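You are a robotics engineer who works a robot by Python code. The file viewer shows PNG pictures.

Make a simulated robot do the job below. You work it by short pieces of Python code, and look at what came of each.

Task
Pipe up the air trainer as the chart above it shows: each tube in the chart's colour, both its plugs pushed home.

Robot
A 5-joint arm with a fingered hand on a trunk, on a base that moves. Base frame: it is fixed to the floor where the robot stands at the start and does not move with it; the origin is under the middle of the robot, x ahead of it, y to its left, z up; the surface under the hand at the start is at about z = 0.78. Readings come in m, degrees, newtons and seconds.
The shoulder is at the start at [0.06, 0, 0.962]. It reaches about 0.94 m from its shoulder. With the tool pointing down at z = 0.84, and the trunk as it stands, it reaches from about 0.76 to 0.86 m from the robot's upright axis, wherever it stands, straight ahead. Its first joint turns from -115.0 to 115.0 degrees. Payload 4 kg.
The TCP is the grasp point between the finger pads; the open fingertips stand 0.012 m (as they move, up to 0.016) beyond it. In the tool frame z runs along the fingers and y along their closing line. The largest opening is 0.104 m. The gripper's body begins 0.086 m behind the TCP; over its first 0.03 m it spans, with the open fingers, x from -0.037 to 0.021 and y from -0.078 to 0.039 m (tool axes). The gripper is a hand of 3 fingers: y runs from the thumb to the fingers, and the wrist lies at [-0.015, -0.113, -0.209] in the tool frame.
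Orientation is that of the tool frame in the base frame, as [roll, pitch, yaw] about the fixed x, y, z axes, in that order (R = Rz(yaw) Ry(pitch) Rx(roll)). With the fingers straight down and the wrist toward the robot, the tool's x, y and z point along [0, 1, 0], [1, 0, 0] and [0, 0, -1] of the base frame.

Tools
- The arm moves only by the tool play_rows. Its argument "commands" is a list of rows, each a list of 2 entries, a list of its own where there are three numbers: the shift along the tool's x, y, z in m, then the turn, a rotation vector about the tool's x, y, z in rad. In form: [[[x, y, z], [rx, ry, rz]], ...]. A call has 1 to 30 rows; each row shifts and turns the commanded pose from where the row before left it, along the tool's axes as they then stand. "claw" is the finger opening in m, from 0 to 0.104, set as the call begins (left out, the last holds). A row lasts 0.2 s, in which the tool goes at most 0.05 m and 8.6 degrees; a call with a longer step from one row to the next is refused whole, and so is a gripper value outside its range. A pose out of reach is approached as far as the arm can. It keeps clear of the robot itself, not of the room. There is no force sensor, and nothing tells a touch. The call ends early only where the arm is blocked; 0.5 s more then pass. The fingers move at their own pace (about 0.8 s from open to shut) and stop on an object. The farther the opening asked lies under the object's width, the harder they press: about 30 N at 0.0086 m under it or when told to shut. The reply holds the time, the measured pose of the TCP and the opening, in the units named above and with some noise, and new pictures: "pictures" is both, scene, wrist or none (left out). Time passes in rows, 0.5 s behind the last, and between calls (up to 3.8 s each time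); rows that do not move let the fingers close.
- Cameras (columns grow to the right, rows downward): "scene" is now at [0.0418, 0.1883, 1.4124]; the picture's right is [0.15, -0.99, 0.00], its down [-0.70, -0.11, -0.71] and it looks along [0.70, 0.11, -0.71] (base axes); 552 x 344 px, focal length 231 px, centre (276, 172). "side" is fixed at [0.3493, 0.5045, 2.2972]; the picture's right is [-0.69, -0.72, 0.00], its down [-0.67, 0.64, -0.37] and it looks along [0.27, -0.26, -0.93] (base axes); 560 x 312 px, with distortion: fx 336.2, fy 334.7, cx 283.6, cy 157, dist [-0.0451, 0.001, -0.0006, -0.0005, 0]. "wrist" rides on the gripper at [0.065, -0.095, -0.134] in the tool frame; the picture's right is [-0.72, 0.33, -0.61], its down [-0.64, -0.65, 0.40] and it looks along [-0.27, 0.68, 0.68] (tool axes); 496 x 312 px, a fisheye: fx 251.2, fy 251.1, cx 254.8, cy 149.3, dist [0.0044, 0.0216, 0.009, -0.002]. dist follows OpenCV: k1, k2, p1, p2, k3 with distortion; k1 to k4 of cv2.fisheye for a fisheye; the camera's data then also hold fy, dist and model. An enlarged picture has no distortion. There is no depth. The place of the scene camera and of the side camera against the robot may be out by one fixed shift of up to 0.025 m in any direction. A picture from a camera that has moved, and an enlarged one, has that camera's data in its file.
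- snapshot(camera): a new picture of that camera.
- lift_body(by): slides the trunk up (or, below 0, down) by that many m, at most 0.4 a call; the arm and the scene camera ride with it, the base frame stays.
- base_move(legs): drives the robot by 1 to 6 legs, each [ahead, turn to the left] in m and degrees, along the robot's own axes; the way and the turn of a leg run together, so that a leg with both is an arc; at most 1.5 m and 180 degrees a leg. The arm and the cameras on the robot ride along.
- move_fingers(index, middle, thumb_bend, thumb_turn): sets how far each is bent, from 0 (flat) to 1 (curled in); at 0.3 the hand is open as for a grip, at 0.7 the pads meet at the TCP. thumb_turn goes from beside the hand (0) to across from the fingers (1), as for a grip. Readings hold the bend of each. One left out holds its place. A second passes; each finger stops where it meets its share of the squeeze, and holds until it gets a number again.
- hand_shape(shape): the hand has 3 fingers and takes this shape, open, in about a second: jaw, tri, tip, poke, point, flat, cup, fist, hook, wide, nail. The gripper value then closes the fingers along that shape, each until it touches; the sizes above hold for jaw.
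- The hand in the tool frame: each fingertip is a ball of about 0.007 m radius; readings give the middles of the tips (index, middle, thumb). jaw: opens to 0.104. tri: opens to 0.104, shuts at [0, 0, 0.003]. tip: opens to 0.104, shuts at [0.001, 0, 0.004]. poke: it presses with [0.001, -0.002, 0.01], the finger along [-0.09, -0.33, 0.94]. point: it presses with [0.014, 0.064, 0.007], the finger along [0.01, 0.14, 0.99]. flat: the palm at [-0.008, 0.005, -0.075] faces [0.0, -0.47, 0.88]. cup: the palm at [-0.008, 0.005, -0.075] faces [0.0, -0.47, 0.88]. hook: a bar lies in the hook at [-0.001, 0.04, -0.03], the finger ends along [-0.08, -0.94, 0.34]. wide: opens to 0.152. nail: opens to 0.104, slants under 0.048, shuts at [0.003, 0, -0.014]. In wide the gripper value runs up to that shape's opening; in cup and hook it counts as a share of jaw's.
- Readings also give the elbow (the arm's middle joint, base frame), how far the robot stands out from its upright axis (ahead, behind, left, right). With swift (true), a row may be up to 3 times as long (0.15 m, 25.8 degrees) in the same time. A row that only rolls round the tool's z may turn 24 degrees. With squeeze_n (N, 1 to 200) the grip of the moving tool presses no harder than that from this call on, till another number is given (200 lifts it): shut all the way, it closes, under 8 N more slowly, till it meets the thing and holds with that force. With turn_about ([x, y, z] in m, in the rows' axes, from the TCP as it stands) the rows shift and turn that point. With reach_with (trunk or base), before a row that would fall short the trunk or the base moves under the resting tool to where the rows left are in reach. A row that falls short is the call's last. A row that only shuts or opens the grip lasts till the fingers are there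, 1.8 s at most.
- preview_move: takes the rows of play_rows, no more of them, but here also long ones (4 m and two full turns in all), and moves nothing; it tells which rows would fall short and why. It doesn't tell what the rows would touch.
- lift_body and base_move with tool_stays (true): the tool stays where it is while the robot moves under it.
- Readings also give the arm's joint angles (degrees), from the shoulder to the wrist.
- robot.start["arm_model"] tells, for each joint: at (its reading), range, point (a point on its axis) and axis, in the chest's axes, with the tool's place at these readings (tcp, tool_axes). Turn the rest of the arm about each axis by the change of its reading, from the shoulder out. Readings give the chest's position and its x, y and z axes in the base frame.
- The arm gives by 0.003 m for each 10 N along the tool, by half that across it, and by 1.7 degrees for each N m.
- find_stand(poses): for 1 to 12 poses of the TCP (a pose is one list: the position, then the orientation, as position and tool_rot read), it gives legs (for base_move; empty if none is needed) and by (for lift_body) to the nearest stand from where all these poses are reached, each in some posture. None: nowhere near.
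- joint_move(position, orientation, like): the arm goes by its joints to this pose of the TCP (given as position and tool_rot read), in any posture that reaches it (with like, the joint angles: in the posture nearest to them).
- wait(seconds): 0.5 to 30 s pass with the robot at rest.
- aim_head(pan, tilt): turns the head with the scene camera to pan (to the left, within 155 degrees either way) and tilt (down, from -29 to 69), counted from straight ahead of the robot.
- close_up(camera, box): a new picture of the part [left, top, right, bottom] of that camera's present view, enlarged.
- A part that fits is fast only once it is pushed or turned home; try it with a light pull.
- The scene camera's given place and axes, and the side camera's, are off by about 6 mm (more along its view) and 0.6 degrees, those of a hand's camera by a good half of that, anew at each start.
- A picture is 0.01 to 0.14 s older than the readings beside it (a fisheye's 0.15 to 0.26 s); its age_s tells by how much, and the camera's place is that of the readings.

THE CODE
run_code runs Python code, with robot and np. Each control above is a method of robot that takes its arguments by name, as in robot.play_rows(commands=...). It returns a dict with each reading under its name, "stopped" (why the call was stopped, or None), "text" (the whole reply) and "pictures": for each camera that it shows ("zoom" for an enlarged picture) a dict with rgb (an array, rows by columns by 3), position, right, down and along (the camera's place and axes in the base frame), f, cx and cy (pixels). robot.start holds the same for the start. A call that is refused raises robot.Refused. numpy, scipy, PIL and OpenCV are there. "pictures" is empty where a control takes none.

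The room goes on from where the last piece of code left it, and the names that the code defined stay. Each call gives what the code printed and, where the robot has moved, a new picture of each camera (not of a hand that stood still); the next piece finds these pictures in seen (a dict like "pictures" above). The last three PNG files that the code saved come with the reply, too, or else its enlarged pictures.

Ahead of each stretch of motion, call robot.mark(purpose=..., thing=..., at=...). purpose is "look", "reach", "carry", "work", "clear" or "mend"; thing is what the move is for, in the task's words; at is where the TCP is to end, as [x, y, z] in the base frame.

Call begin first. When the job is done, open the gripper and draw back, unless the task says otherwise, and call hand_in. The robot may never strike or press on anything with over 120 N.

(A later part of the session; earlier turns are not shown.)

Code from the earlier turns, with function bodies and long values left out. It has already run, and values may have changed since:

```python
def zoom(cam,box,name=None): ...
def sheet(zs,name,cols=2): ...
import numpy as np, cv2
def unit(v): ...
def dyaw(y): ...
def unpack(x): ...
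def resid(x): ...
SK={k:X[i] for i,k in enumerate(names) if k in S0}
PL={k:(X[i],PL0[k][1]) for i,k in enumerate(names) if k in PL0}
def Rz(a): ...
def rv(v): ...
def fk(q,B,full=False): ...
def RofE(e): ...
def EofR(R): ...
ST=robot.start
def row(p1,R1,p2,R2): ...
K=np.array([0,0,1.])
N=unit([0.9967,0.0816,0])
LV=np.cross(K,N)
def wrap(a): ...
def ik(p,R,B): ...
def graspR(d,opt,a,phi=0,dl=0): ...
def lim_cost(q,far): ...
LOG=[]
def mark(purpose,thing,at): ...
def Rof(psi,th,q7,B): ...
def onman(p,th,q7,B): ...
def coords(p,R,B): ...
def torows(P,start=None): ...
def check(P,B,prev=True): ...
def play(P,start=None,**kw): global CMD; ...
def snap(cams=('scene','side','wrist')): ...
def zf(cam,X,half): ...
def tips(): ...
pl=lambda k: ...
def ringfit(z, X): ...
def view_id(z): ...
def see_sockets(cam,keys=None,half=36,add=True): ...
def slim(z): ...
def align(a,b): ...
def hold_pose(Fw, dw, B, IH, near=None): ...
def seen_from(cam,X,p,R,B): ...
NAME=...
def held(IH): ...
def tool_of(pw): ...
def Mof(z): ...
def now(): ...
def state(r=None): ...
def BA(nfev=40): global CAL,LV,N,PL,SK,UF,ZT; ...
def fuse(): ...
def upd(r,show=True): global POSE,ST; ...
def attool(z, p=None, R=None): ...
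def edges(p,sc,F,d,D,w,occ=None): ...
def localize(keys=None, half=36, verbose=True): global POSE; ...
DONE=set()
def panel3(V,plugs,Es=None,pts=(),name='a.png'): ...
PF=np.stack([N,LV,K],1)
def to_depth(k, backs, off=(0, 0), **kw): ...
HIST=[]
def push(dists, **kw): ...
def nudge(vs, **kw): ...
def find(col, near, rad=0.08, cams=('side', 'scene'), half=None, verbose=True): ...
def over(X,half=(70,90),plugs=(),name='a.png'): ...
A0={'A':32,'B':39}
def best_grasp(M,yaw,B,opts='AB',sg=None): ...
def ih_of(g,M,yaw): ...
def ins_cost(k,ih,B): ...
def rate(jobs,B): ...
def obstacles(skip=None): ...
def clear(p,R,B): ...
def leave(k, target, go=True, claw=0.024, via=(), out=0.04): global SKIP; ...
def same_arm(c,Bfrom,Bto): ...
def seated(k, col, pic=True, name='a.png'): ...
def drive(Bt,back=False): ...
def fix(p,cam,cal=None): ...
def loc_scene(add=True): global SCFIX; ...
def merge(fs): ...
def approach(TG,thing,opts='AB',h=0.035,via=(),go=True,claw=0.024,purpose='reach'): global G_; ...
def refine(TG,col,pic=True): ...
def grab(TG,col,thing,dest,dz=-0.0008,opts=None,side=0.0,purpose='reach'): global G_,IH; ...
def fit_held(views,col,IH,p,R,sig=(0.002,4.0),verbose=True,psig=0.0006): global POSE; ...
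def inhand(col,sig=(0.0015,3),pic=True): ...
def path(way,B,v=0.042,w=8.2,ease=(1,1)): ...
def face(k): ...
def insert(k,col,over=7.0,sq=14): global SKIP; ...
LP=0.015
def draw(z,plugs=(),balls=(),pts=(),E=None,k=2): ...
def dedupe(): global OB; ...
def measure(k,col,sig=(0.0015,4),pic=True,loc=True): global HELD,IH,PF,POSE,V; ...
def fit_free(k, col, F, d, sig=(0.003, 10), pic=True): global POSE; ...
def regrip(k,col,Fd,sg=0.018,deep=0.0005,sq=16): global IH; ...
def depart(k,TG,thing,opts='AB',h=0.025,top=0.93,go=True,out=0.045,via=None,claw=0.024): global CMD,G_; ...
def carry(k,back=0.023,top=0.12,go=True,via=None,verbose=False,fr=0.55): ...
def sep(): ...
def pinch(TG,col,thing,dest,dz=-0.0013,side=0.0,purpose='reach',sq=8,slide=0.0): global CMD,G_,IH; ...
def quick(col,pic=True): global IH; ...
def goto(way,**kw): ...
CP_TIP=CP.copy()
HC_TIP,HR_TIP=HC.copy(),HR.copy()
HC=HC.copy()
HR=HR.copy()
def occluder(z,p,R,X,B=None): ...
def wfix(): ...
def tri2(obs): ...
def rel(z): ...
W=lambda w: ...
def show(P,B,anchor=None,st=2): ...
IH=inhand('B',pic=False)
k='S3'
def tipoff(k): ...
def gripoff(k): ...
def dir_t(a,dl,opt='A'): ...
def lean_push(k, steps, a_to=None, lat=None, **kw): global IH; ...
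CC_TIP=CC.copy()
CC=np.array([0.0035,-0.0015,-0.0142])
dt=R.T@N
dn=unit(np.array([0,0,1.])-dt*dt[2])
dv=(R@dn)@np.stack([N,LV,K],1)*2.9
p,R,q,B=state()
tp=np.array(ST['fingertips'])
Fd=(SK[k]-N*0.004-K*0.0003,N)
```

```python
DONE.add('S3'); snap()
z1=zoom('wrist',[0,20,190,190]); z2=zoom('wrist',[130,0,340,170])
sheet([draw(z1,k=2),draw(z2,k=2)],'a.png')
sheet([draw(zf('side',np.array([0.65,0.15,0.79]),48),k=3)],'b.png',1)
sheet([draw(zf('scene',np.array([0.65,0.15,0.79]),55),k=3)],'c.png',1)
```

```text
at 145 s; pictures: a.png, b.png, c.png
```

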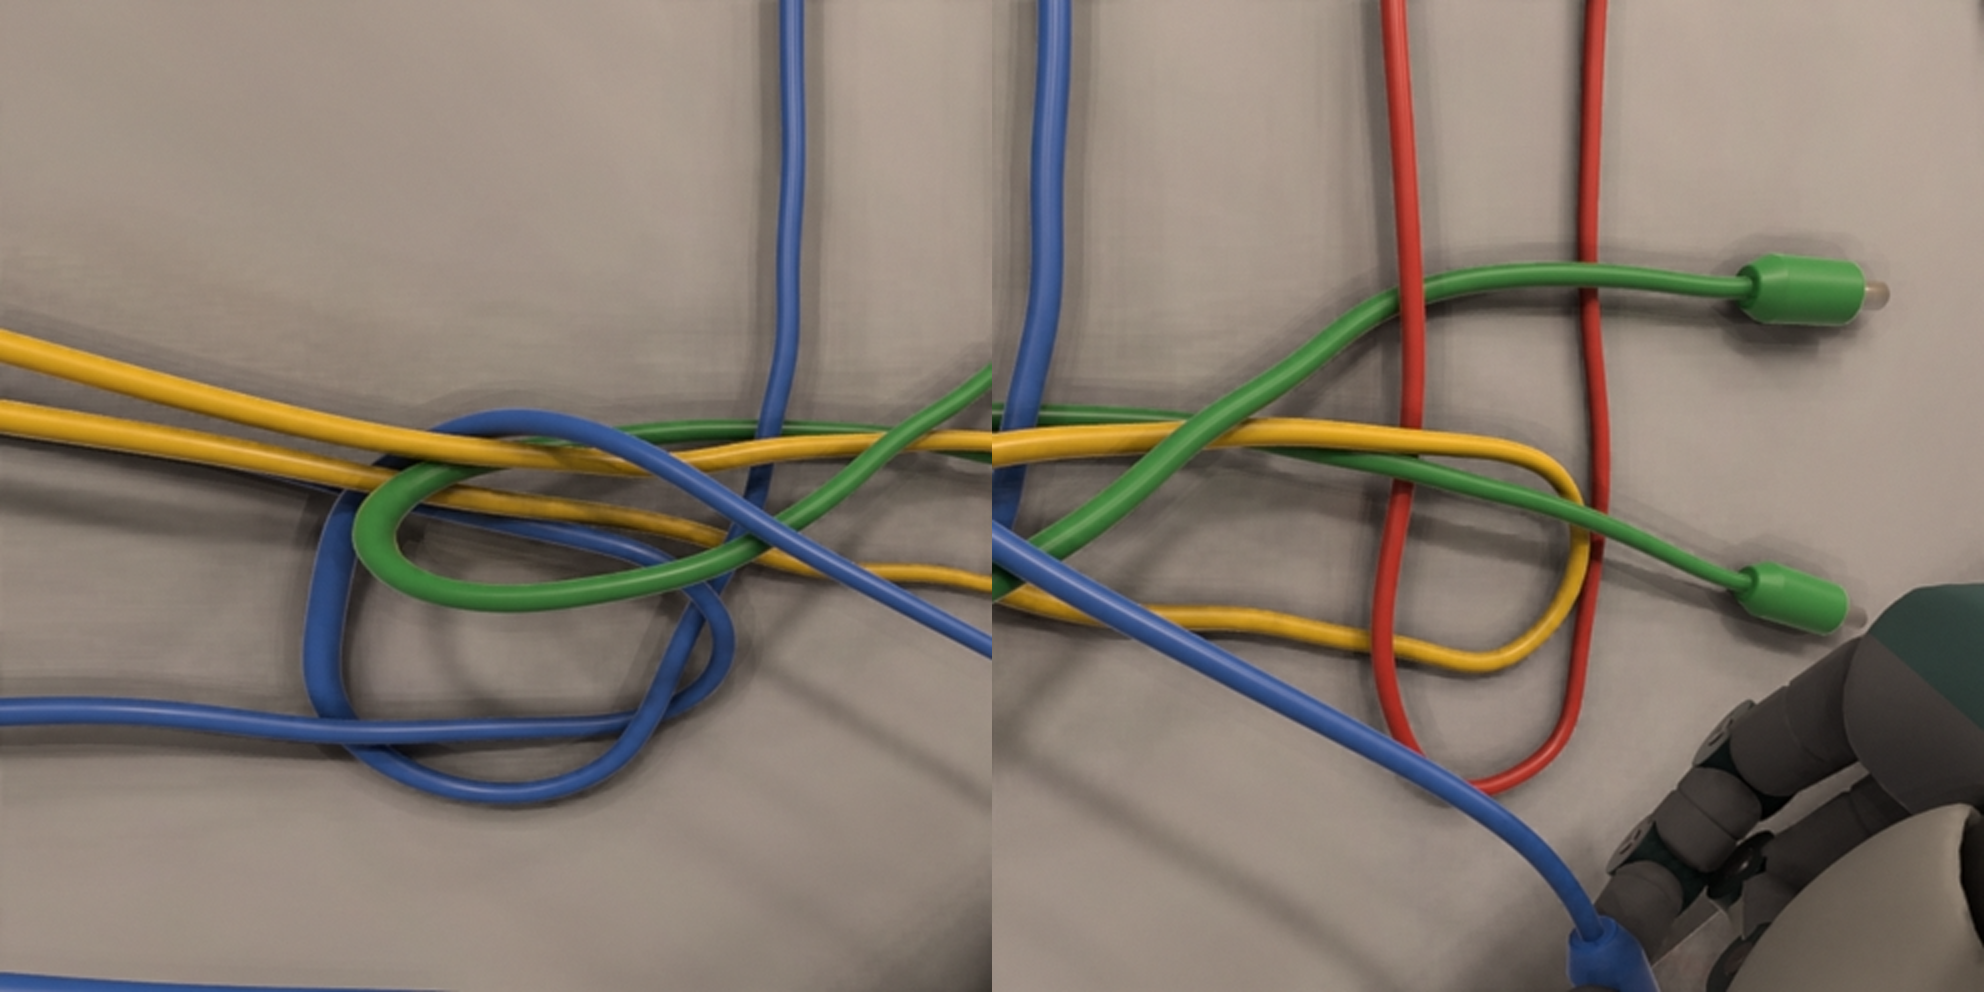

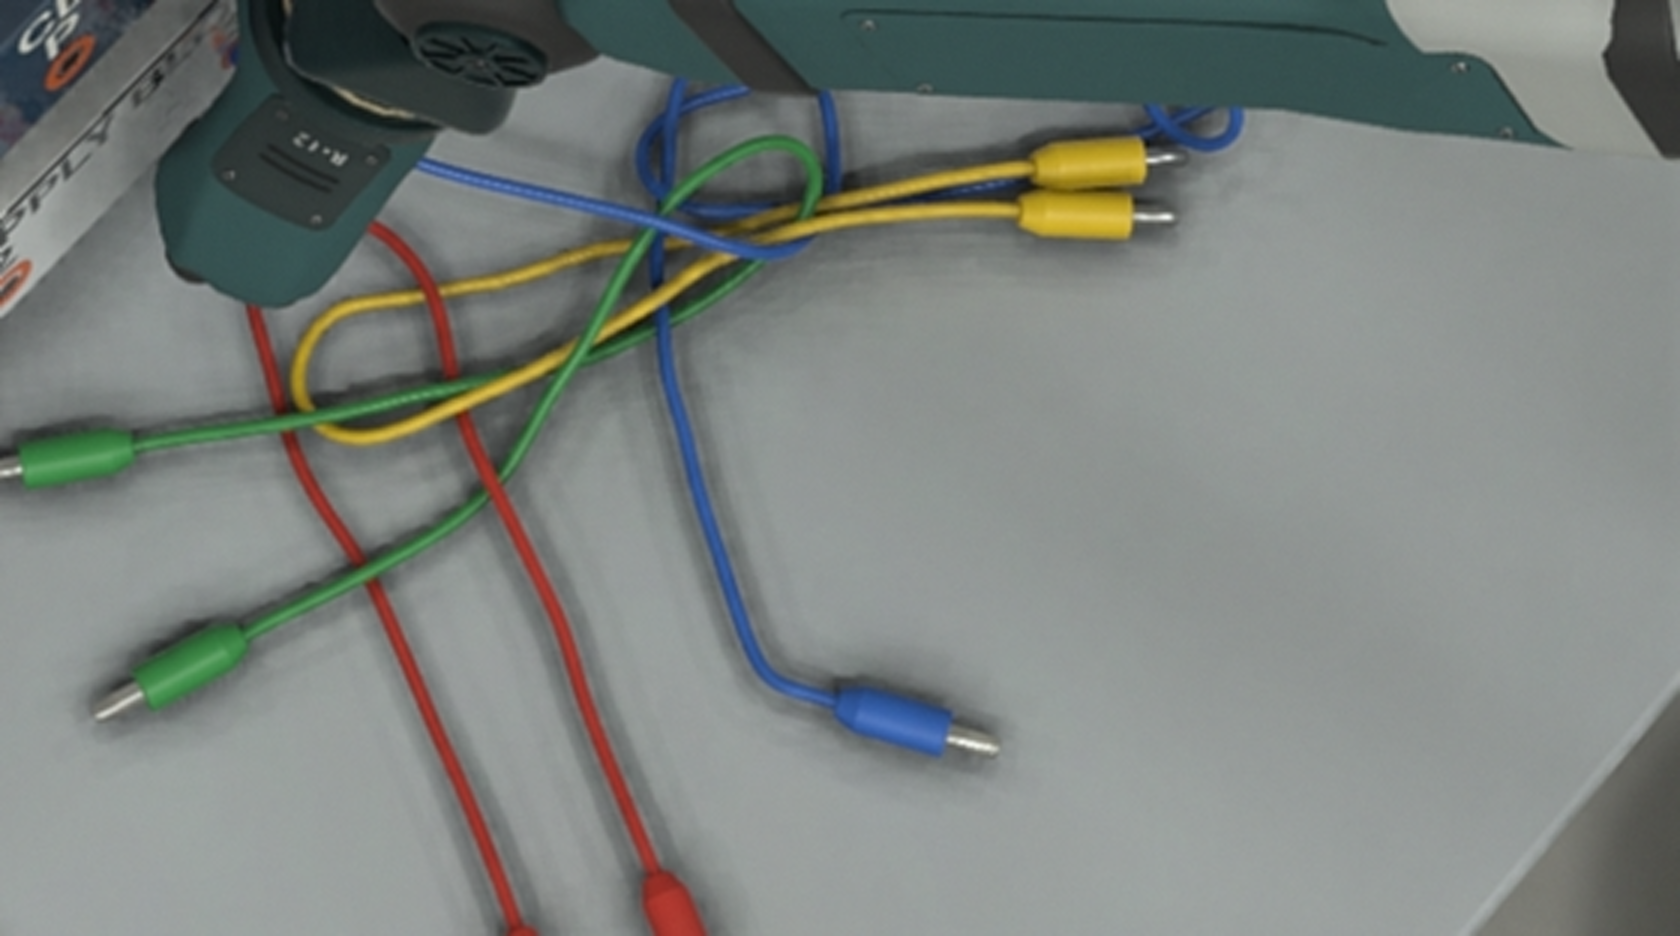

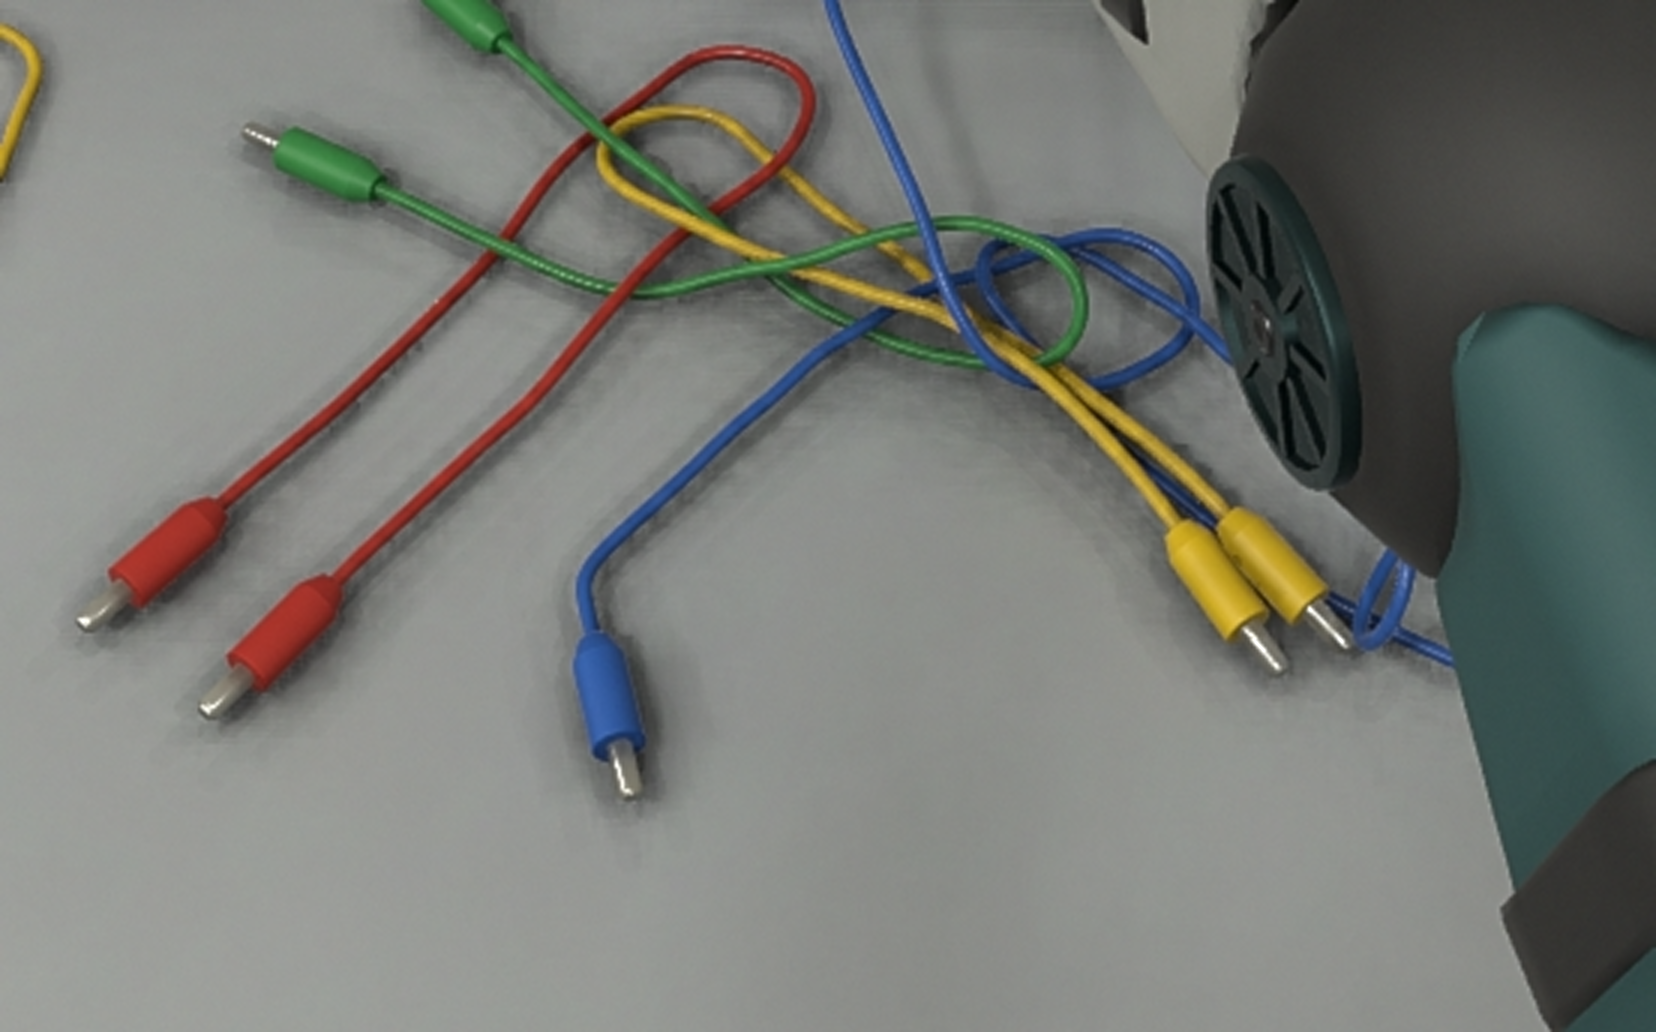

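```python
print([ (l['clock'],l['stands out'],l['robot x, y, heading']) for l in LOG[::6]])
z=zoom('side',[330,120,560,312]); sheet([draw(z,k=2)],'a.png',1)
for n,col,near in(('B2b','B',(0.585,0.18)),('R1','R',(0.6,0.28)),('G1','G',(0.72,0.29)),('Y2','Y',(0.615,0.03)),('B3','B',(0.65,-0.1))):
    print(n); find(col,np.r_[near,0.788],0.06,cams=('side','scene'))
print(PL)
```

```text
[(0.9, [0.543, 0.286, 0.326, 0.326], [-0.0025, 0.0002, -0.1]), (16.3, [0.598, 0.286, 0.326, 0.326], [-0.0025, 0.0002, -0.1]), (26.8, [0.851, 0.286, 0.326, 0.326], [-0.0026, 0.0002, -0.1]), (43.5, [0.633, 0.286, 0.326, 0.326], [0.13, -0.1955, 5.1]), (56.2, [0.712, 0.286, 0.326, 0.326], [0.13, -0.1955, 5.1]), (67.8, [0.707, 0.286, 0.326, 0.326], [0.13, -0.1955, 5.1]), (73.7, [0.717, 0.286, 0.326, 0.326], [0.13, -0.1955, 5.1]), (80.9, [0.658, 0.286, 0.326, 0.326], [0.13, -0.1955, 5.1]), (104.2, [0.636, 0.286, 0.491, 0.326], [0.13, -0.1955, 5.1]), (118.0, [0.608, 0.286, 0.416, 0.326], [0.13, -0.1955, 5.1]), (132.5, [0.711, 0.286, 0.404, 0.326], [0.13, -0.1955, 5.1]), (141.4, [0.725, 0.286, 0.403, 0.326], [0.13, -0.1955, 5.1])]
B2b
  found B side [0.5908 0.1874 0.788 ] yaw -150.7 good edges 99
  found B scene [0.5908 0.1867 0.788 ] yaw -150.5 good edges 98
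R1
  found R side [0.5895 0.2667 0.788 ] yaw 158.4 good edges 97
  found R side [0.6043 0.3032 0.788 ] yaw 155.5 good edges 95
  found R scene [0.6043 0.3027 0.788 ] yaw 155.4 good edges 98
  found R scene [0.5894 0.2662 0.788 ] yaw 158.5 good edges 96
G1
  found G side [0.7289 0.3097 0.788 ] yaw 75.4 good edges 101
  found G scene [0.729  0.3093 0.788 ] yaw 75.3 good edges 102
Y2
  found Y side [0.6547 0.0517 0.788 ] yaw 42.9 good edges 43
  found Y scene [0.6596 0.0509 0.788 ] yaw 61.3 good edges 21
B3
{'B1a': (array([0.6579, 0.543 , 0.788 ]), np.float64(-0.27908453115118237)), 'B1b': (array([0.669 , 0.5814, 0.788 ]), np.float64(-0.28211041085483785)), 'Y1a': (array([0.5371, 0.4212, 0.7878]), np.float64(3.255385254953873)), 'Y1b': (array([0.5416, 0.3815, 0.7878]), np.float64(3.252473650922385)), 'R1a': (array([0.605 , 0.3012, 0.788 ]), np.float64(2.50088283297384)), 'R1b': (array([0.584 , 0.2635, 0.7879]), np.float64(2.4467889259788067)), 'G1a': (array([0.7513, 0.2597, 0.7882]), np.float64(1.2502963635678117)), 'G1b': (array([0.7175, 0.2719, 0.7881]), np.float64(1.2215458064256144)), 'B2a': (array([0.5644, 0.1446, 0.7878]), np.float64(2.81352632948157)), 'B2b': (array([0.5548, 0.1083, 0.7879]), np.float64(2.8181406512772975)), 'Y2a': (array([0.5843, 0.0521, 0.7881]), np.float64(3.830868209446281)), 'Y2b': (array([0.6132, 0.0235, 0.7882]), np.float64(3.8090207903954574)), 'B3a': (array([ 0.6362, -0.1078,  0.788 ]), np.float64(-1.9895056298208091)), 'B3b': (array([ 0.674 , -0.1223,  0.7879]), np.float64(-1.9662030640404087)), 'B4a': (array([ 0.5329, -0.1902,  0.7879]), np.float64(-1.3132263932329695)), 'B4b': (array([ 0.5715, -0.1799,  0.788 ]), np.float64(-1.3142819055927668)), 'G2a': (array([ 0.7635, -0.2201,  0.788 ]), np.float64(1.8384092483691672)), 'G2b': (array([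 0.7225, -0.2173,  0.788 ]), np.float64(1.8657313667582318)), 'R2a': (array([ 0.6462, -0.271 ,  0.788 ]), np.float64(3.0459201959793756)), 'R2b': (array([ 0.6491, -0.3076,  0.788 ]), np.float64(3.086733202410125))}
at 145 s; pictures: a.png
```

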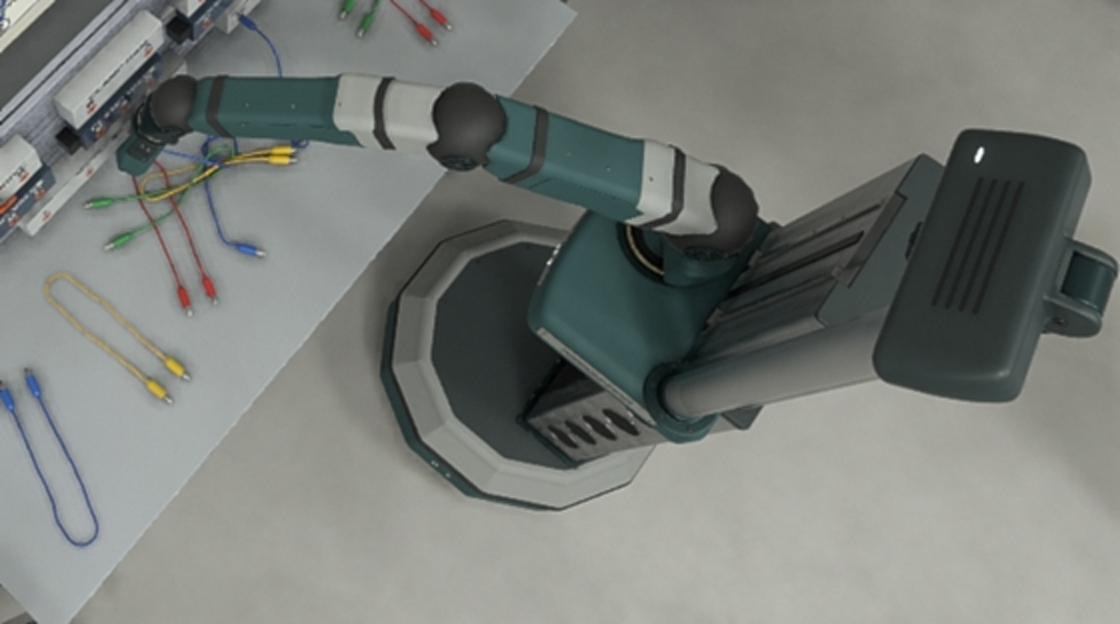

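```python
fs=find('G',np.array([0.77,0.28,0.788]),0.04,cams=('side',))
Z=0.788; rad=np.radians
PL.update(B2b=(np.array([0.5908,0.187,Z]),rad(-150.6)),R1a=(np.array([.6043,.303,Z]),rad(155.5)),R1b=(np.array([.5894,.2664,Z]),rad(158.5)),G1b=(np.array([.729,.3095,Z]),rad(75.4)),G1a=(fs[0][0],fs[0][1]) if fs else PL['G1a'],Y2a=(np.array([.62,.035,Z]),rad(-130)),B3a=(np.array([.63,-.085,Z]),rad(-113)),B3b=(np.array([.67,-.10,Z]),rad(-113)))
def Bof(u,y,h=4.7,z=1.062): return np.array([(u-y*N[1])/N[0],y,z,rad(h)])
def table(jobs,us=(0.14,0.24),ys=np.arange(-0.2,0.61,0.08)):
    print(' '*16+' '.join('%7.2f'%y for y in ys))
    for n,k in jobs:
        M,y=PL[n]
        for u in us:
            s=''
            for yy in ys:
                B=Bof(u,yy); g=best_grasp(M,y,B); c,q=ins_cost(k,ih_of(g,M,y),B)
                s+=' %s%2.0f/%-3s'%(g[1],min(g[0],99),'%.0f'%min(c,99)) if g[0]<15 else '    .   '
            print('%-4s %-4s u=%.2f'%(n,k,u),s)
table([('R1a','CVB'),('R1b','CVB'),('G1a','VVA'),('G1b','VVA'),('B2b','VVP'),('B1a','S1'),('B1b','S1'),('Y1a','SVB'),('Y1b','SVB'),('Y2a','SVB'),('B3a','S2'),('B3b','S2'),('G2a','VPV'),('G2b','VPV'),('R2a','CVA'),('R2b','CVA')])
```

```text
found G side [0.7923 0.2934 0.788 ] yaw 56.7 good edges 101
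                  -0.20   -0.12   -0.04    0.04    0.12    0.20    0.28    0.36    0.44    0.52    0.60
R1a  CVB  u=0.14     .       .    A 2/0   A 0/0   A 2/0   A10/0      .       .       .       .       .   
R1a  CVB  u=0.24     .    A 9/0   A 5/0   A 1/0   A 0/0   A 7/0      .       .       .       .       .   
R1b  CVB  u=0.14     .    A 6/0   A 0/0   A 0/0   A 3/0   A11/0      .       .       .       .       .   
R1b  CVB  u=0.24  A12/0   A 6/0   A 2/0   A 0/0   A 1/0   A 9/0      .       .       .       .       .   
G1a  VVA  u=0.14     .       .       .       .       .       .       .       .       .       .       .   
G1a  VVA  u=0.24     .       .       .       .       .       .       .       .       .       .       .   
G1b  VVA  u=0.14  B 4/0   B 2/0   B 0/0   B 0/0   B 2/0   B 6/0   B13/0      .       .       .       .   
G1b  VVA  u=0.24  B 8/0   B 5/0   B 2/0   B 0/0   B 1/0   B 6/0   B14/0      .       .       .       .   
B2b  VVP  u=0.14     .       .       .       .       .       .    B11/0   B 5/0      .       .       .   
B2b  VVP  u=0.24     .       .       .       .       .       .    B10/0   B 2/0   B 3/0   B 8/0      .   
B1a  S1   u=0.14     .    A 5/99  A 3/0   A 1/0   A 0/0   A 0/0   A 1/0   A 4/0   A10/0      .       .   
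B1a  S1   u=0.24  A11/99  A 9/0   A 7/0   A 4/0   A 2/0   A 0/0   A 0/0   A 4/0      .       .       .   
B1b  S1   u=0.14     .       .    A 4/0   A 2/0   A 1/0   A 0/0   A 1/0   A 3/0   A 7/0   A14/0      .   
B1b  S1   u=0.24     .    A10/0   A 7/0   A 5/0   A 2/0   A 1/0   A 0/0   A 1/0   A 7/0      .       .   
Y1a  SVB  u=0.14     .       .       .    A 4/0   A 7/0      .       .       .       .       .    B 8/0  
Y1a  SVB  u=0.24     .       .    A 0/0   A 0/0   A 2/0   A 8/0      .       .       .    B14/0   B 4/0  
Y1b  SVB  u=0.14     .       .       .    A 5/0   A11/0      .       .       .       .    B13/0   B 5/0  
Y1b  SVB  u=0.24     .       .    A 0/0   A 1/0   A 5/0   A13/0      .       .       .    B 9/0   B 2/0  
Y2a  SVB  u=0.14     .       .       .    B14/0      .       .       .       .       .    A13/0   A10/0  
Y2a  SVB  u=0.24     .       .       .    B15/0      .       .       .       .    A11/0   A 8/0   A 6/0  
B3a  S2   u=0.14  B 6/0   B13/0      .       .       .    A11/0   A 6/0   A 3/0   A 2/0   A 1/0      .   
B3a  S2   u=0.24  B 4/1   B11/0      .       .       .    A 6/0   A 3/0   A 1/0   A 0/0   A 0/0   A 0/0  
B3b  S2   u=0.14     .       .       .       .       .    A11/0   A 7/0   A 4/0   A 2/0   A 1/0      .   
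B3b  S2   u=0.24     .       .       .       .    A13/0   A 7/0   A 3/0   A 1/0   A 0/0   A 0/0   A 0/0  
G2a  VPV  u=0.14     .       .       .       .       .       .       .       .       .       .       .   
G2a  VPV  u=0.24     .       .    A 9/0      .       .       .       .       .       .       .       .   
G2b  VPV  u=0.14     .       .       .       .       .       .       .       .       .       .       .   
G2b  VPV  u=0.24     .    A12/0   A 1/0   A 3/0      .       .       .       .       .       .       .   
R2a  CVA  u=0.14     .       .       .       .       .       .       .       .       .       .       .   
R2a  CVA  u=0.24     .       .    B11/0   B 7/0      .       .       .       .       .       .       .   
R2b  CVA  u=0.14     .       .       .       .       .       .       .       .       .       .       .   
R2b  CVA  u=0.24     .    B13/0   B 6/0      .       .       .       .       .       .       .       .
at 145 s; pictures: 1136_zoom.png
```

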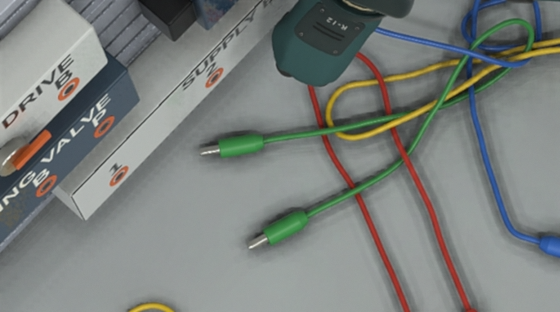

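```python
A0['A']=34
for u,y in((0.24,0.08),(0.24,0.12),(0.24,0.16),(0.18,0.10),(0.18,0.14)):
    B=Bof(u,y); print(u,y)
    for n,k_ in(('B1a','S1'),('B1b','SVP'),('Y1a','SDB'),('Y1b','SVB'),('R1b','CVB'),('G1b','VVA')):
        M,yw=PL[n]; g=best_grasp(M,yw,B); c,q=ins_cost(k_,ih_of(g,M,yw),B); print('  ',n,g[1],'%.1f'%g[0],g[2].round(0),np.degrees(g[5]).round(0),np.round(clear(g[3],g[4],B)[:2],3),'ins %.1f'%c,np.degrees(q).round(0))
```

```text
0.24 0.08
   B1a A 3.7 [31.  1. 12.] [-48.  45. 112. -25. -44.] [0.002 0.137] ins 0.0 [-27.  44.  91.  27. -91.]
   B1b A 4.5 [30.  1. 13.] [-49.  48. 104. -20. -43.] [0.002 0.132] ins 0.0 [-27.  35.  89.  40. -92.]
   Y1a A 0.8 [36. -0. -6.] [-48.  59.  81.  90. 129.] [0.003 0.115] ins 0.0 [-27.  20. 100.  24. -77.]
   Y1b A 2.0 [38. -1. -9.] [-44.  56.  88.  86. 127.] [0.003 0.107] ins 0.0 [-30.  30. 104.   5. -70.]
   R1b A 0.1 [35. -0. -2.] [-25.  51.  99.  79. 131.] [0.003 0.051] ins 0.0 [  -5.   22.  113.   17. -105.]
   G1b B 0.1 [39. -0. -2.] [-19.  44. 134. -50.  53.] [-0.     0.043] ins 0.0 [ 21.  24. 115.  10.  94.]
0.24 0.12
   B1a A 2.5 [31.  1. 10.] [-45.  43. 118. -29. -45.] [0.002 0.136] ins 0.0 [-23.  41.  97.  23. -93.]
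   B1b A 3.2 [31.  1. 11.] [-46.  46. 110. -24. -44.] [0.002 0.133] ins 0.0 [-23.  32.  94.  36. -94.]
   Y1a A 2.0 [38. -1. -9.] [-44.  56.  88.  86. 127.] [0.003 0.109] ins 0.0 [-23.  17. 105.  19. -78.]
   Y1b A 3.9 [ 39.  -1. -12.] [-39.  53.  94.  83. 126.] [0.003 0.101] ins 0.0 [-27.  27. 110.  -0. -70.]
   R1b A 1.1 [37. -1. -7.] [-19.  50. 102.  78. 129.] [0.003 0.044] ins 0.0 [  -1.   21.  116.   10. -107.]
   G1b B 0.9 [39. -1. -6.] [-14.  43. 137. -52.  53.] [-0.     0.045] ins 0.0 [ 24.  26. 110.  16.  93.]
0.24 0.16
   B1a A 1.4 [32.  1.  7.] [-42.  41. 123. -32. -46.] [0.002 0.135] ins 0.0 [-20.  39. 102.  18. -95.]
   B1b A 2.1 [32.  1.  9.] [-44.  44. 116. -28. -45.] [0.002 0.134] ins 0.0 [-19.  29.  99.  32. -97.]
   Y1a A 4.0 [ 39.  -1. -13.] [-39.  53.  95.  83. 126.] [0.003 0.102] ins 0.0 [-20.  14. 110.  15. -79.]
   Y1b A 7.1 [ 40.  -1. -17.] [-33.  51. 100.  80. 124.] [0.003 0.091] ins 0.0 [-23.  25. 115.  -6. -69.]
   R1b A 3.7 [ 39.  -1. -12.] [-12.  49. 104.  77. 126.] [0.003 0.037] ins 0.0 [   3.   21.  119.    2. -109.]
   G1b B 2.9 [ 38.  -1. -11.] [ -9.  43. 138. -54.  52.] [-0.     0.048] ins 0.0 [ 28.  29. 104.  22.  93.]
0.18 0.1
   B1a A 1.4 [32.  1.  7.] [-42.  47. 107. -22. -46.] [0.002 0.135] ins 0.0 [-23.  48.  83.  27. -92.]
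   B1b A 2.0 [32.  1.  9.] [-44.  51.  98. -17. -45.] [0.002 0.134] ins 0.0 [-22.  40.  80.  39. -94.]
   Y1a A 3.6 [ 39.  -1. -12.] [-40.  63.  72.  95. 126.] [0.003 0.103] ins 0.0 [-22.  26.  93.  20. -76.]
   Y1b A 6.0 [ 40.  -1. -15.] [-35.  60.  79.  92. 125.] [0.003 0.094] ins 0.0 [-25.  35.  98.   2. -68.]
   R1b A 1.3 [37. -1. -7.] [-18.  56.  87.  87. 128.] [0.003 0.043] ins 0.0 [  -2.   29.  104.   14. -105.]
   G1b B 0.8 [39. -1. -6.] [-14.  46. 126. -43.  53.] [-0.     0.045] ins 0.0 [21. 33. 98. 22. 97.]
0.18 0.14
   B1a A 0.7 [33.  1.  5.] [-39.  45. 112. -26. -46.] [0.002 0.134] ins 0.0 [-19.  46.  88.  22. -94.]
   B1b A 1.2 [32.  1.  7.] [-41.  48. 105. -21. -46.] [0.002 0.134] ins 0.0 [-19.  37.  86.  35. -96.]
   Y1a A 6.0 [ 40.  -1. -15.] [-35.  60.  79.  92. 125.] [0.003 0.095] ins 0.0 [-19.  23.  98.  15. -76.]
   Y1b A 9.3 [ 41.  -2. -19.] [-30.  58.  85.  89. 123.] [0.002 0.086] ins 0.0 [-22.  32. 103.  -3. -67.]
   R1b A 3.5 [ 39.  -1. -12.] [-12.  56.  89.  86. 126.] [0.003 0.037] ins 0.0 [   2.   28.  107.    8. -107.]
   G1b B 2.2 [ 38.  -1. -10.] [-10.  45. 128. -45.  52.] [-0.     0.047] ins 0.0 [24. 36. 92. 28. 97.]
at 145 s; pictures: none, as the robot has not moved
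```

```python
HC[2]=[.002,.033,-.020]; HR[2]=.0085; HC[3]=[.001,.050,-.044]; HC[10]=[-.015,.035,-.075]
MODEL={'nail':dict(CP=np.array([.003,0,-.014]),CC=np.array([.003,-.0015,-.0146]),HC=HC.copy(),HR=HR.copy(),A0={'A':34,'B':37}),
       'tip':dict(CP=CP_TIP.copy(),CC=CC_TIP.copy(),HC=HC_TIP.copy(),HR=HR_TIP.copy(),A0={'A':32,'B':39})}
def model(n): globals().update(MODEL[n])
def setshape(n):
    model(n)
    if ST['shape']!=n: upd(robot.hand_shape(shape=n))
BT=Bof(0.235,0.11); p,R,q,B=state()
model('tip'); g=best_grasp(*PL['B1a'],BT,'A'); model('nail')
cg=coords(g[3],g[4],BT); ct=same_arm(cg+[-0.03,-0.04,0.13,0,0],BT,B); print(g[:3],ct[:3],np.degrees(ct[3:]))
c0=coords(p,R,B); u=unit(-R[:,2]-0.3*N); m1=c0+np.r_[u*0.045,0,0]; m2=m1*.55+ct*.45; m2[2]=0.93
P=leave(k,ct,go=False,via=[m2],out=0.045); 
for p_,R_ in P[::2]: SKIP=k; c=clear(p_,R_,B); print(p_.round(3),np.degrees(c[2]).round(0),np.round(c[:2],3))
SKIP=None
```

```text
(np.float64(2.3210304193520255), 'A', array([29.295 ,  0.9515,  9.2945])) [0.5274 0.1996 0.9216] [133.3479 -42.2793]
rows 11 min table 0.035 panel 0.006 far 0.000 qmin [-46.  17.  50. -11. -81.] qmax [-29.  66. 128.  42. -42.]
every row is in reach
[0.823 0.186 0.828] [-29.  66.  50.  42. -81.] [0.035 0.006]
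[0.785 0.2   0.863] [-31.  57.  61.  39. -81.] [0.07  0.044]
[0.724 0.2   0.912] [-34.  41.  82.  29. -72.] [0.123 0.103]
[0.648 0.2   0.93 ] [-38.  29. 102.  13. -60.] [0.147 0.174]
[0.569 0.2   0.927] [-43.  20. 120.  -3. -48.] [0.15 0.25]
[0.527 0.2   0.922] [-46.  17. 128. -11. -42.] [0.147 0.289]
at 145 s; pictures: scene, wrist, side
```

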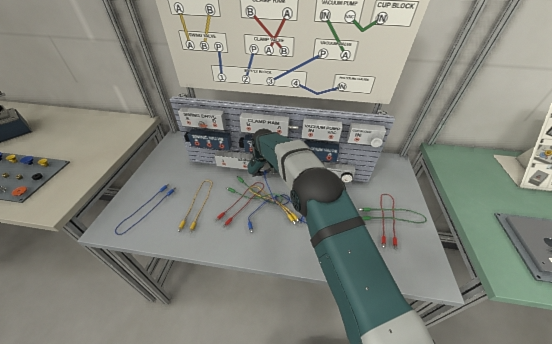

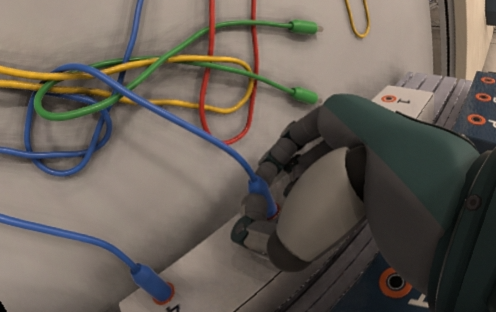

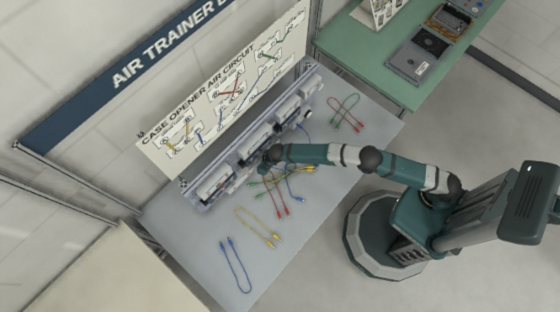

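```python
P=leave(k,ct,go=True,via=[m2],out=0.045,claw=0.023)
seated('S3','B',name='b.png')
mark('reach','third blue tube, first plug',g[3])
setshape('tip'); drive(BT); O=loc_scene()
snap(); sheet([draw(zf('side',np.array([0.66,0.2,0.79]),75),k=2)],'a.png',1)
```

```text
rows 11 min table 0.035 panel 0.006 far 0.000 qmin [-46.  17.  50. -11. -81.] qmax [-29.  66. 128.  42. -42.]
every row is in reach
t 148.6 stop None p [0.5246 0.2012 0.9223] w 0.0236 q [-46.   16.5 128.  -11.3 -42.2] tips [0.0031, 0.0183, -0.0126] [0.0018, -0.0188, -0.0152] bend [0.71, 0.93, 0.5, 1.0]
   off mm [-2.8  1.6  0.7] deg [ 0.2  -0.1   0.14]
  seated S3 [('side', [0.3, -0.0], 86), ('scene', [-0.4, -0.3], 85)]
t 149.5 stop None p [0.5249 0.2013 0.9216] w 0.0923 q [-46.   16.6 127.9 -11.2 -42.2] tips [-0.0001, 0.0542, 0.0026] [0.0012, -0.0584, 0.0029] bend [0.34, 0.93, 0.33, 0.97]
legs [[0.0, 67.55], [0.32, 0.0], [0.0, -67.819]]
t 157.8 stop None p [0.6253 0.4885 0.9217] w 0.0947 q [-46.   16.6 127.9 -11.2 -42.2] tips [-0.0002, 0.0576, 0.0022] [-0.0004, -0.0598, 0.0022] bend [0.32, 0.93, 0.32, 0.97]
base [0.2247, 0.0966, 4.2] [0.2244, 0.0979, 1.0614] 3.950902364196833
  scene fix [ 0.  -0.1  0.1  0.  -0.   0.1] 4 rms 0.29
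at 161 s; pictures: scene, wrist, side, a.png
```

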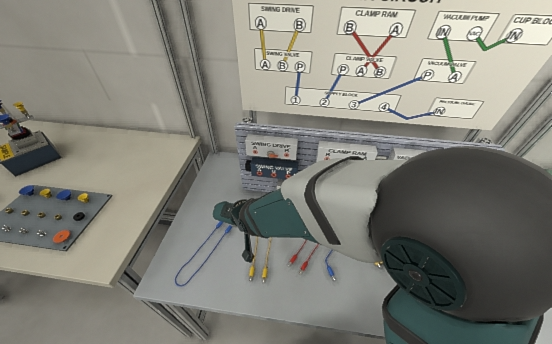

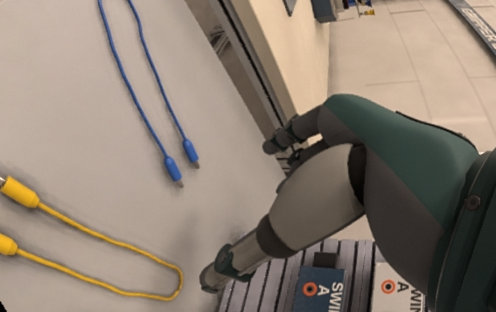

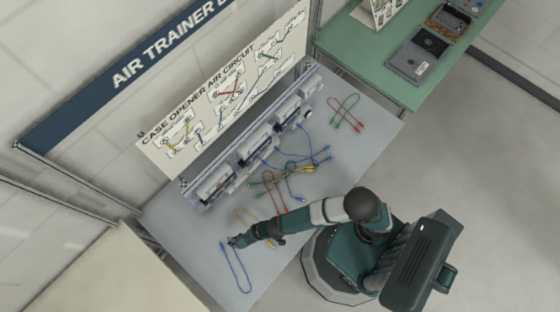

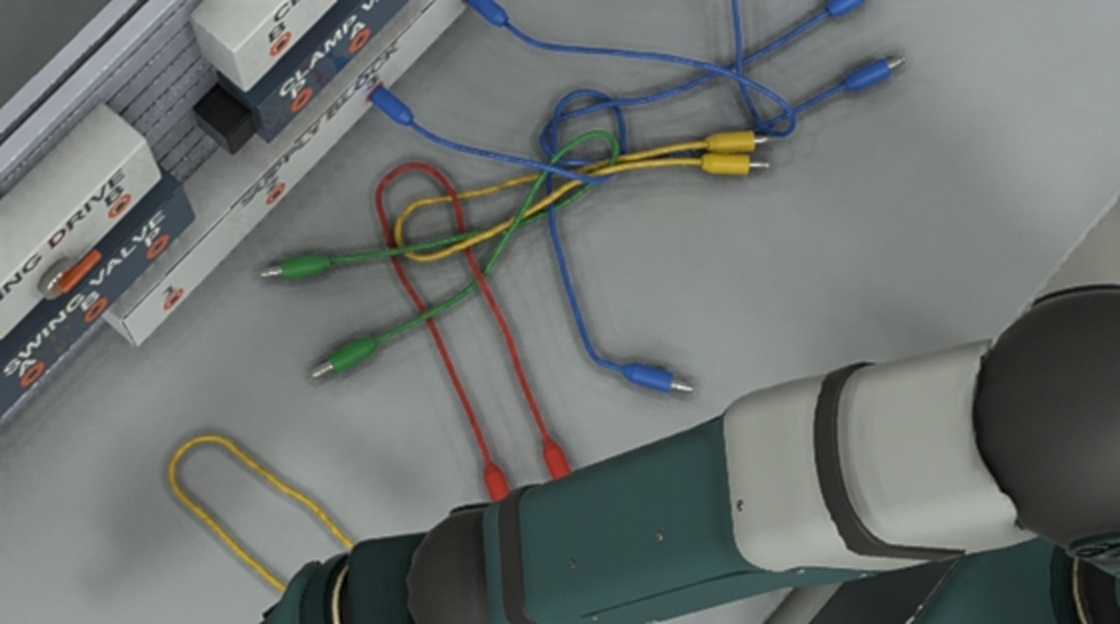

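```python
AMIN={'A':24,'B':35}
def ad(d): return np.degrees(np.arctan2(d[2],abs(d[0]))),np.degrees(np.arcsin(d[1])),('A' if d[0]<0 else 'B')
def grip_t():
    tp=np.array(ST['fingertips']); sg=(IH[0]-(tp[0]+tp[2])/2)@IH[1]; return IH[0]-IH[1]*sg,sg
def enter(k,bias=(0,0),go=True,stop=None):
    # the pin's tip to the mouth, in, and the grip onto the axis; the hand leans no nearer the panel than AMIN
    global IH
    p,R,q,B=state(); a,dl,opt=ad(IH[1]); n=dir_t(max(a,AMIN[opt]),dl,opt); g,sg=grip_t(); tip=IH[0]+IH[1]*LP; o=(LV*bias[0]+K*bias[1])*1e-3
    t0=tipoff(k)[0]*1e-3; ds=[-0.0025,0.0005,0.003] if t0<-0.004 else [0.0005,0.003]
    if t0<-0.012: ds=[-0.006]+ds
    if stop is not None: ds=[d for d in ds if d<=stop]
    P=[hold_pose(SK[k]+N*d+o,N,B,(tip,n)) for d in ds]
    if stop is None:
        G0=P[-1][0]+P[-1][1]@g; G1=SK[k]+N*(0.0052-LP-sg)+o; m=1 if a>=AMIN[opt]-1 else 3
        P+=[hold_pose(G0+(G1-G0)*(i+1)/m,N,B,(g,n)) for i in range(m)]
    global SKIP
    if check(P,B) and go:
        mark('work','plug into socket '+NAME[k],hold_pose(SK[k],N,B,(g+n*sg,n))[0]); play(P)
        if stop is None: IH=(g+n*sg,n)
TG=merge(find('B',PL['B1a'][0],0.02,cams=('side','scene','wrist'))); print(TG)
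approach(TG,'third blue tube, first plug','A',h=0.03); TG=refine(TG,'B')
```

```text
found B side [0.6616 0.5326 0.788 ] yaw -131.5 good edges 29
  found B scene [0.6577 0.5429 0.788 ] yaw -16.1 good edges 93
  found B wrist [0.6586 0.5437 0.788 ] yaw -15.8 good edges 104
(array([0.6582, 0.5433, 0.788 ]), np.float64(-0.27806718597366603))
  grasp A 2.5 [29.2  1.   9.7] [-47.  42. 115. -23. -42.] [0.008 0.146]
rows 5 min table 0.038 panel 0.146 far 0.000 qmin [-47.  19. 116. -20. -42.] qmax [-46.  37. 127. -13. -42.]
every row is in reach
t 167.8 stop None p [0.6528 0.544  0.8216] w 0.025 q [-47.4  37.3 115.4 -19.1 -42. ] tips [0.0002, 0.0175, 0.0041] [0.0, -0.0206, 0.0024] bend [0.61, 0.93, 0.6, 1.0]
   off mm [-0.8 -1.1  0.4] deg [-0.18  0.2  -0.06]
  refine mm [-0.1 -0.7 -1. ] deg 0.1 edges 108 res 0.63
at 168 s; pictures: scene, wrist, side, a.png
```

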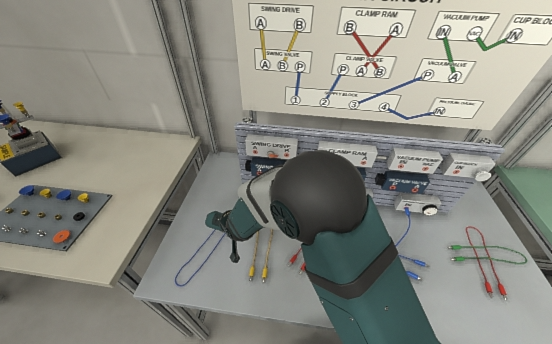

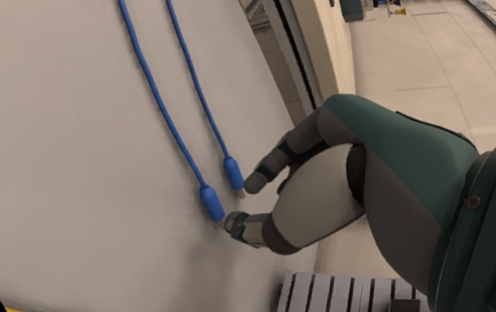

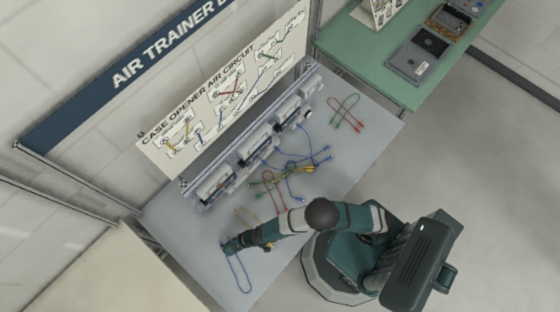

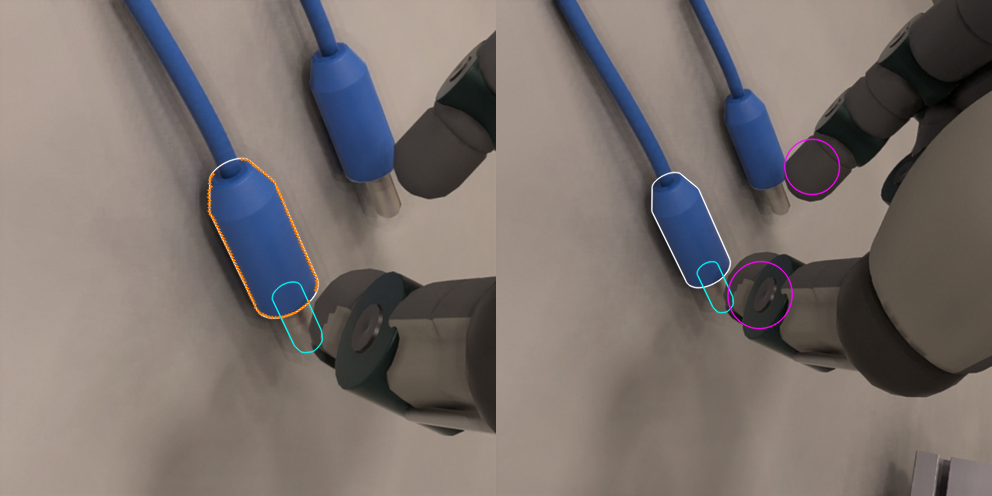

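```python
ok=pinch(TG,'B','third blue tube, first plug','S1',dz=-0.001,sq=9)
P=carry('S1',back=0.024,top=0.06,go=False,verbose=True)
```

```text
rows 4 min table 0.006 panel 0.146 far 0.000 qmin [-47.  38. 115. -23. -42.] qmax [-47.  42. 116. -20. -42.]
every row is in reach
t 168.9 stop None p [0.6547 0.5445 0.7915] w 0.0253 q [-47.3  41.9 114.6 -23.4 -42.4] tips [0.0004, 0.0195, 0.0035] [-0.0008, -0.0194, 0.0024] bend [0.61, 0.93, 0.6, 1.0]
   off mm [1.1 0.2 2.4] deg [ 0.12 -0.27  0.08]
t 170.2 stop None p [0.6549 0.5459 0.7921] w 0.0037 q [-47.4  42.  114.6 -23.9 -42.2] tips [0.0003, 0.0122, 0.0049] [-0.0008, -0.0123, 0.0029] bend [0.63, 0.93, 0.67, 1.0]
  fit: moved mm [0.3 0.1 0.1] turned 0.6 pose [ 0.5 -0.3  0.1] edges [('wrist', 48, 0.92), ('side', 31, 0.54), ('scene', 0, 0)] tip sd [0.4 0.5 1.5]
  a 29.8 delta -10.2 sg 16.3 off [ 1.  -0.1  1.7]
t 171.9 stop None p [0.6549 0.5449 0.8117] w 0.0065 q [-47.4  39.  115.2 -21.1 -42.3] tips [0.001, 0.0098, 0.0046] [-0.0008, -0.0123, 0.0029] bend [0.66, 0.99, 0.66, 1.0]
   off mm [1.3 0.5 0.6] deg [ 0.18 -0.21  0.12]
  sep 22.2
  fit: moved mm [ 0.7 -1.1  0.3] turned 4.3 pose [ 0.2 -0.1  0. ] edges [('wrist', 46, 0.35), ('side', 33, 0.67), ('scene', 0, 0)] tip sd [0.3 0.4 1.5]
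  a 29.0 delta -6.0 sg 16.2 off [1.2 0.1 2.2]
rows 11 min table 0.037 panel 0.034 far 0.000 qmin [-47.  28. 103. -20. -84.] qmax [-28.  38. 116.  20. -42.]
every row is in reach
[0.6536 0.5444 0.8201] [-47.  38. 116. -20. -42.] [0.037 0.146] [ 0.98 -0.21  0.  ]
[0.6536 0.5444 0.8485] [-47.  33. 116. -16. -43.] [0.066 0.146] [ 0.98 -0.2   0.  ]
[0.6724 0.5063 0.8703] [-44.  29. 115.  -3. -55.] [0.086 0.128] [ 0.99 -0.1   0.06]
[0.7045 0.437  0.8697] [-38.  28. 114.   8. -69.] [0.08  0.102] [ 1.   -0.    0.06]
[0.7355 0.3706 0.8535] [-30.  31. 111.  16. -81.] [0.06  0.073] [1.   0.08 0.  ]
[0.7749 0.3726 0.8438] [-28.  36. 103.  20. -84.] [0.05  0.034] [ 1.    0.08 -0.  ]
at 172 s; pictures: scene, wrist, side, a.png, b.png
```

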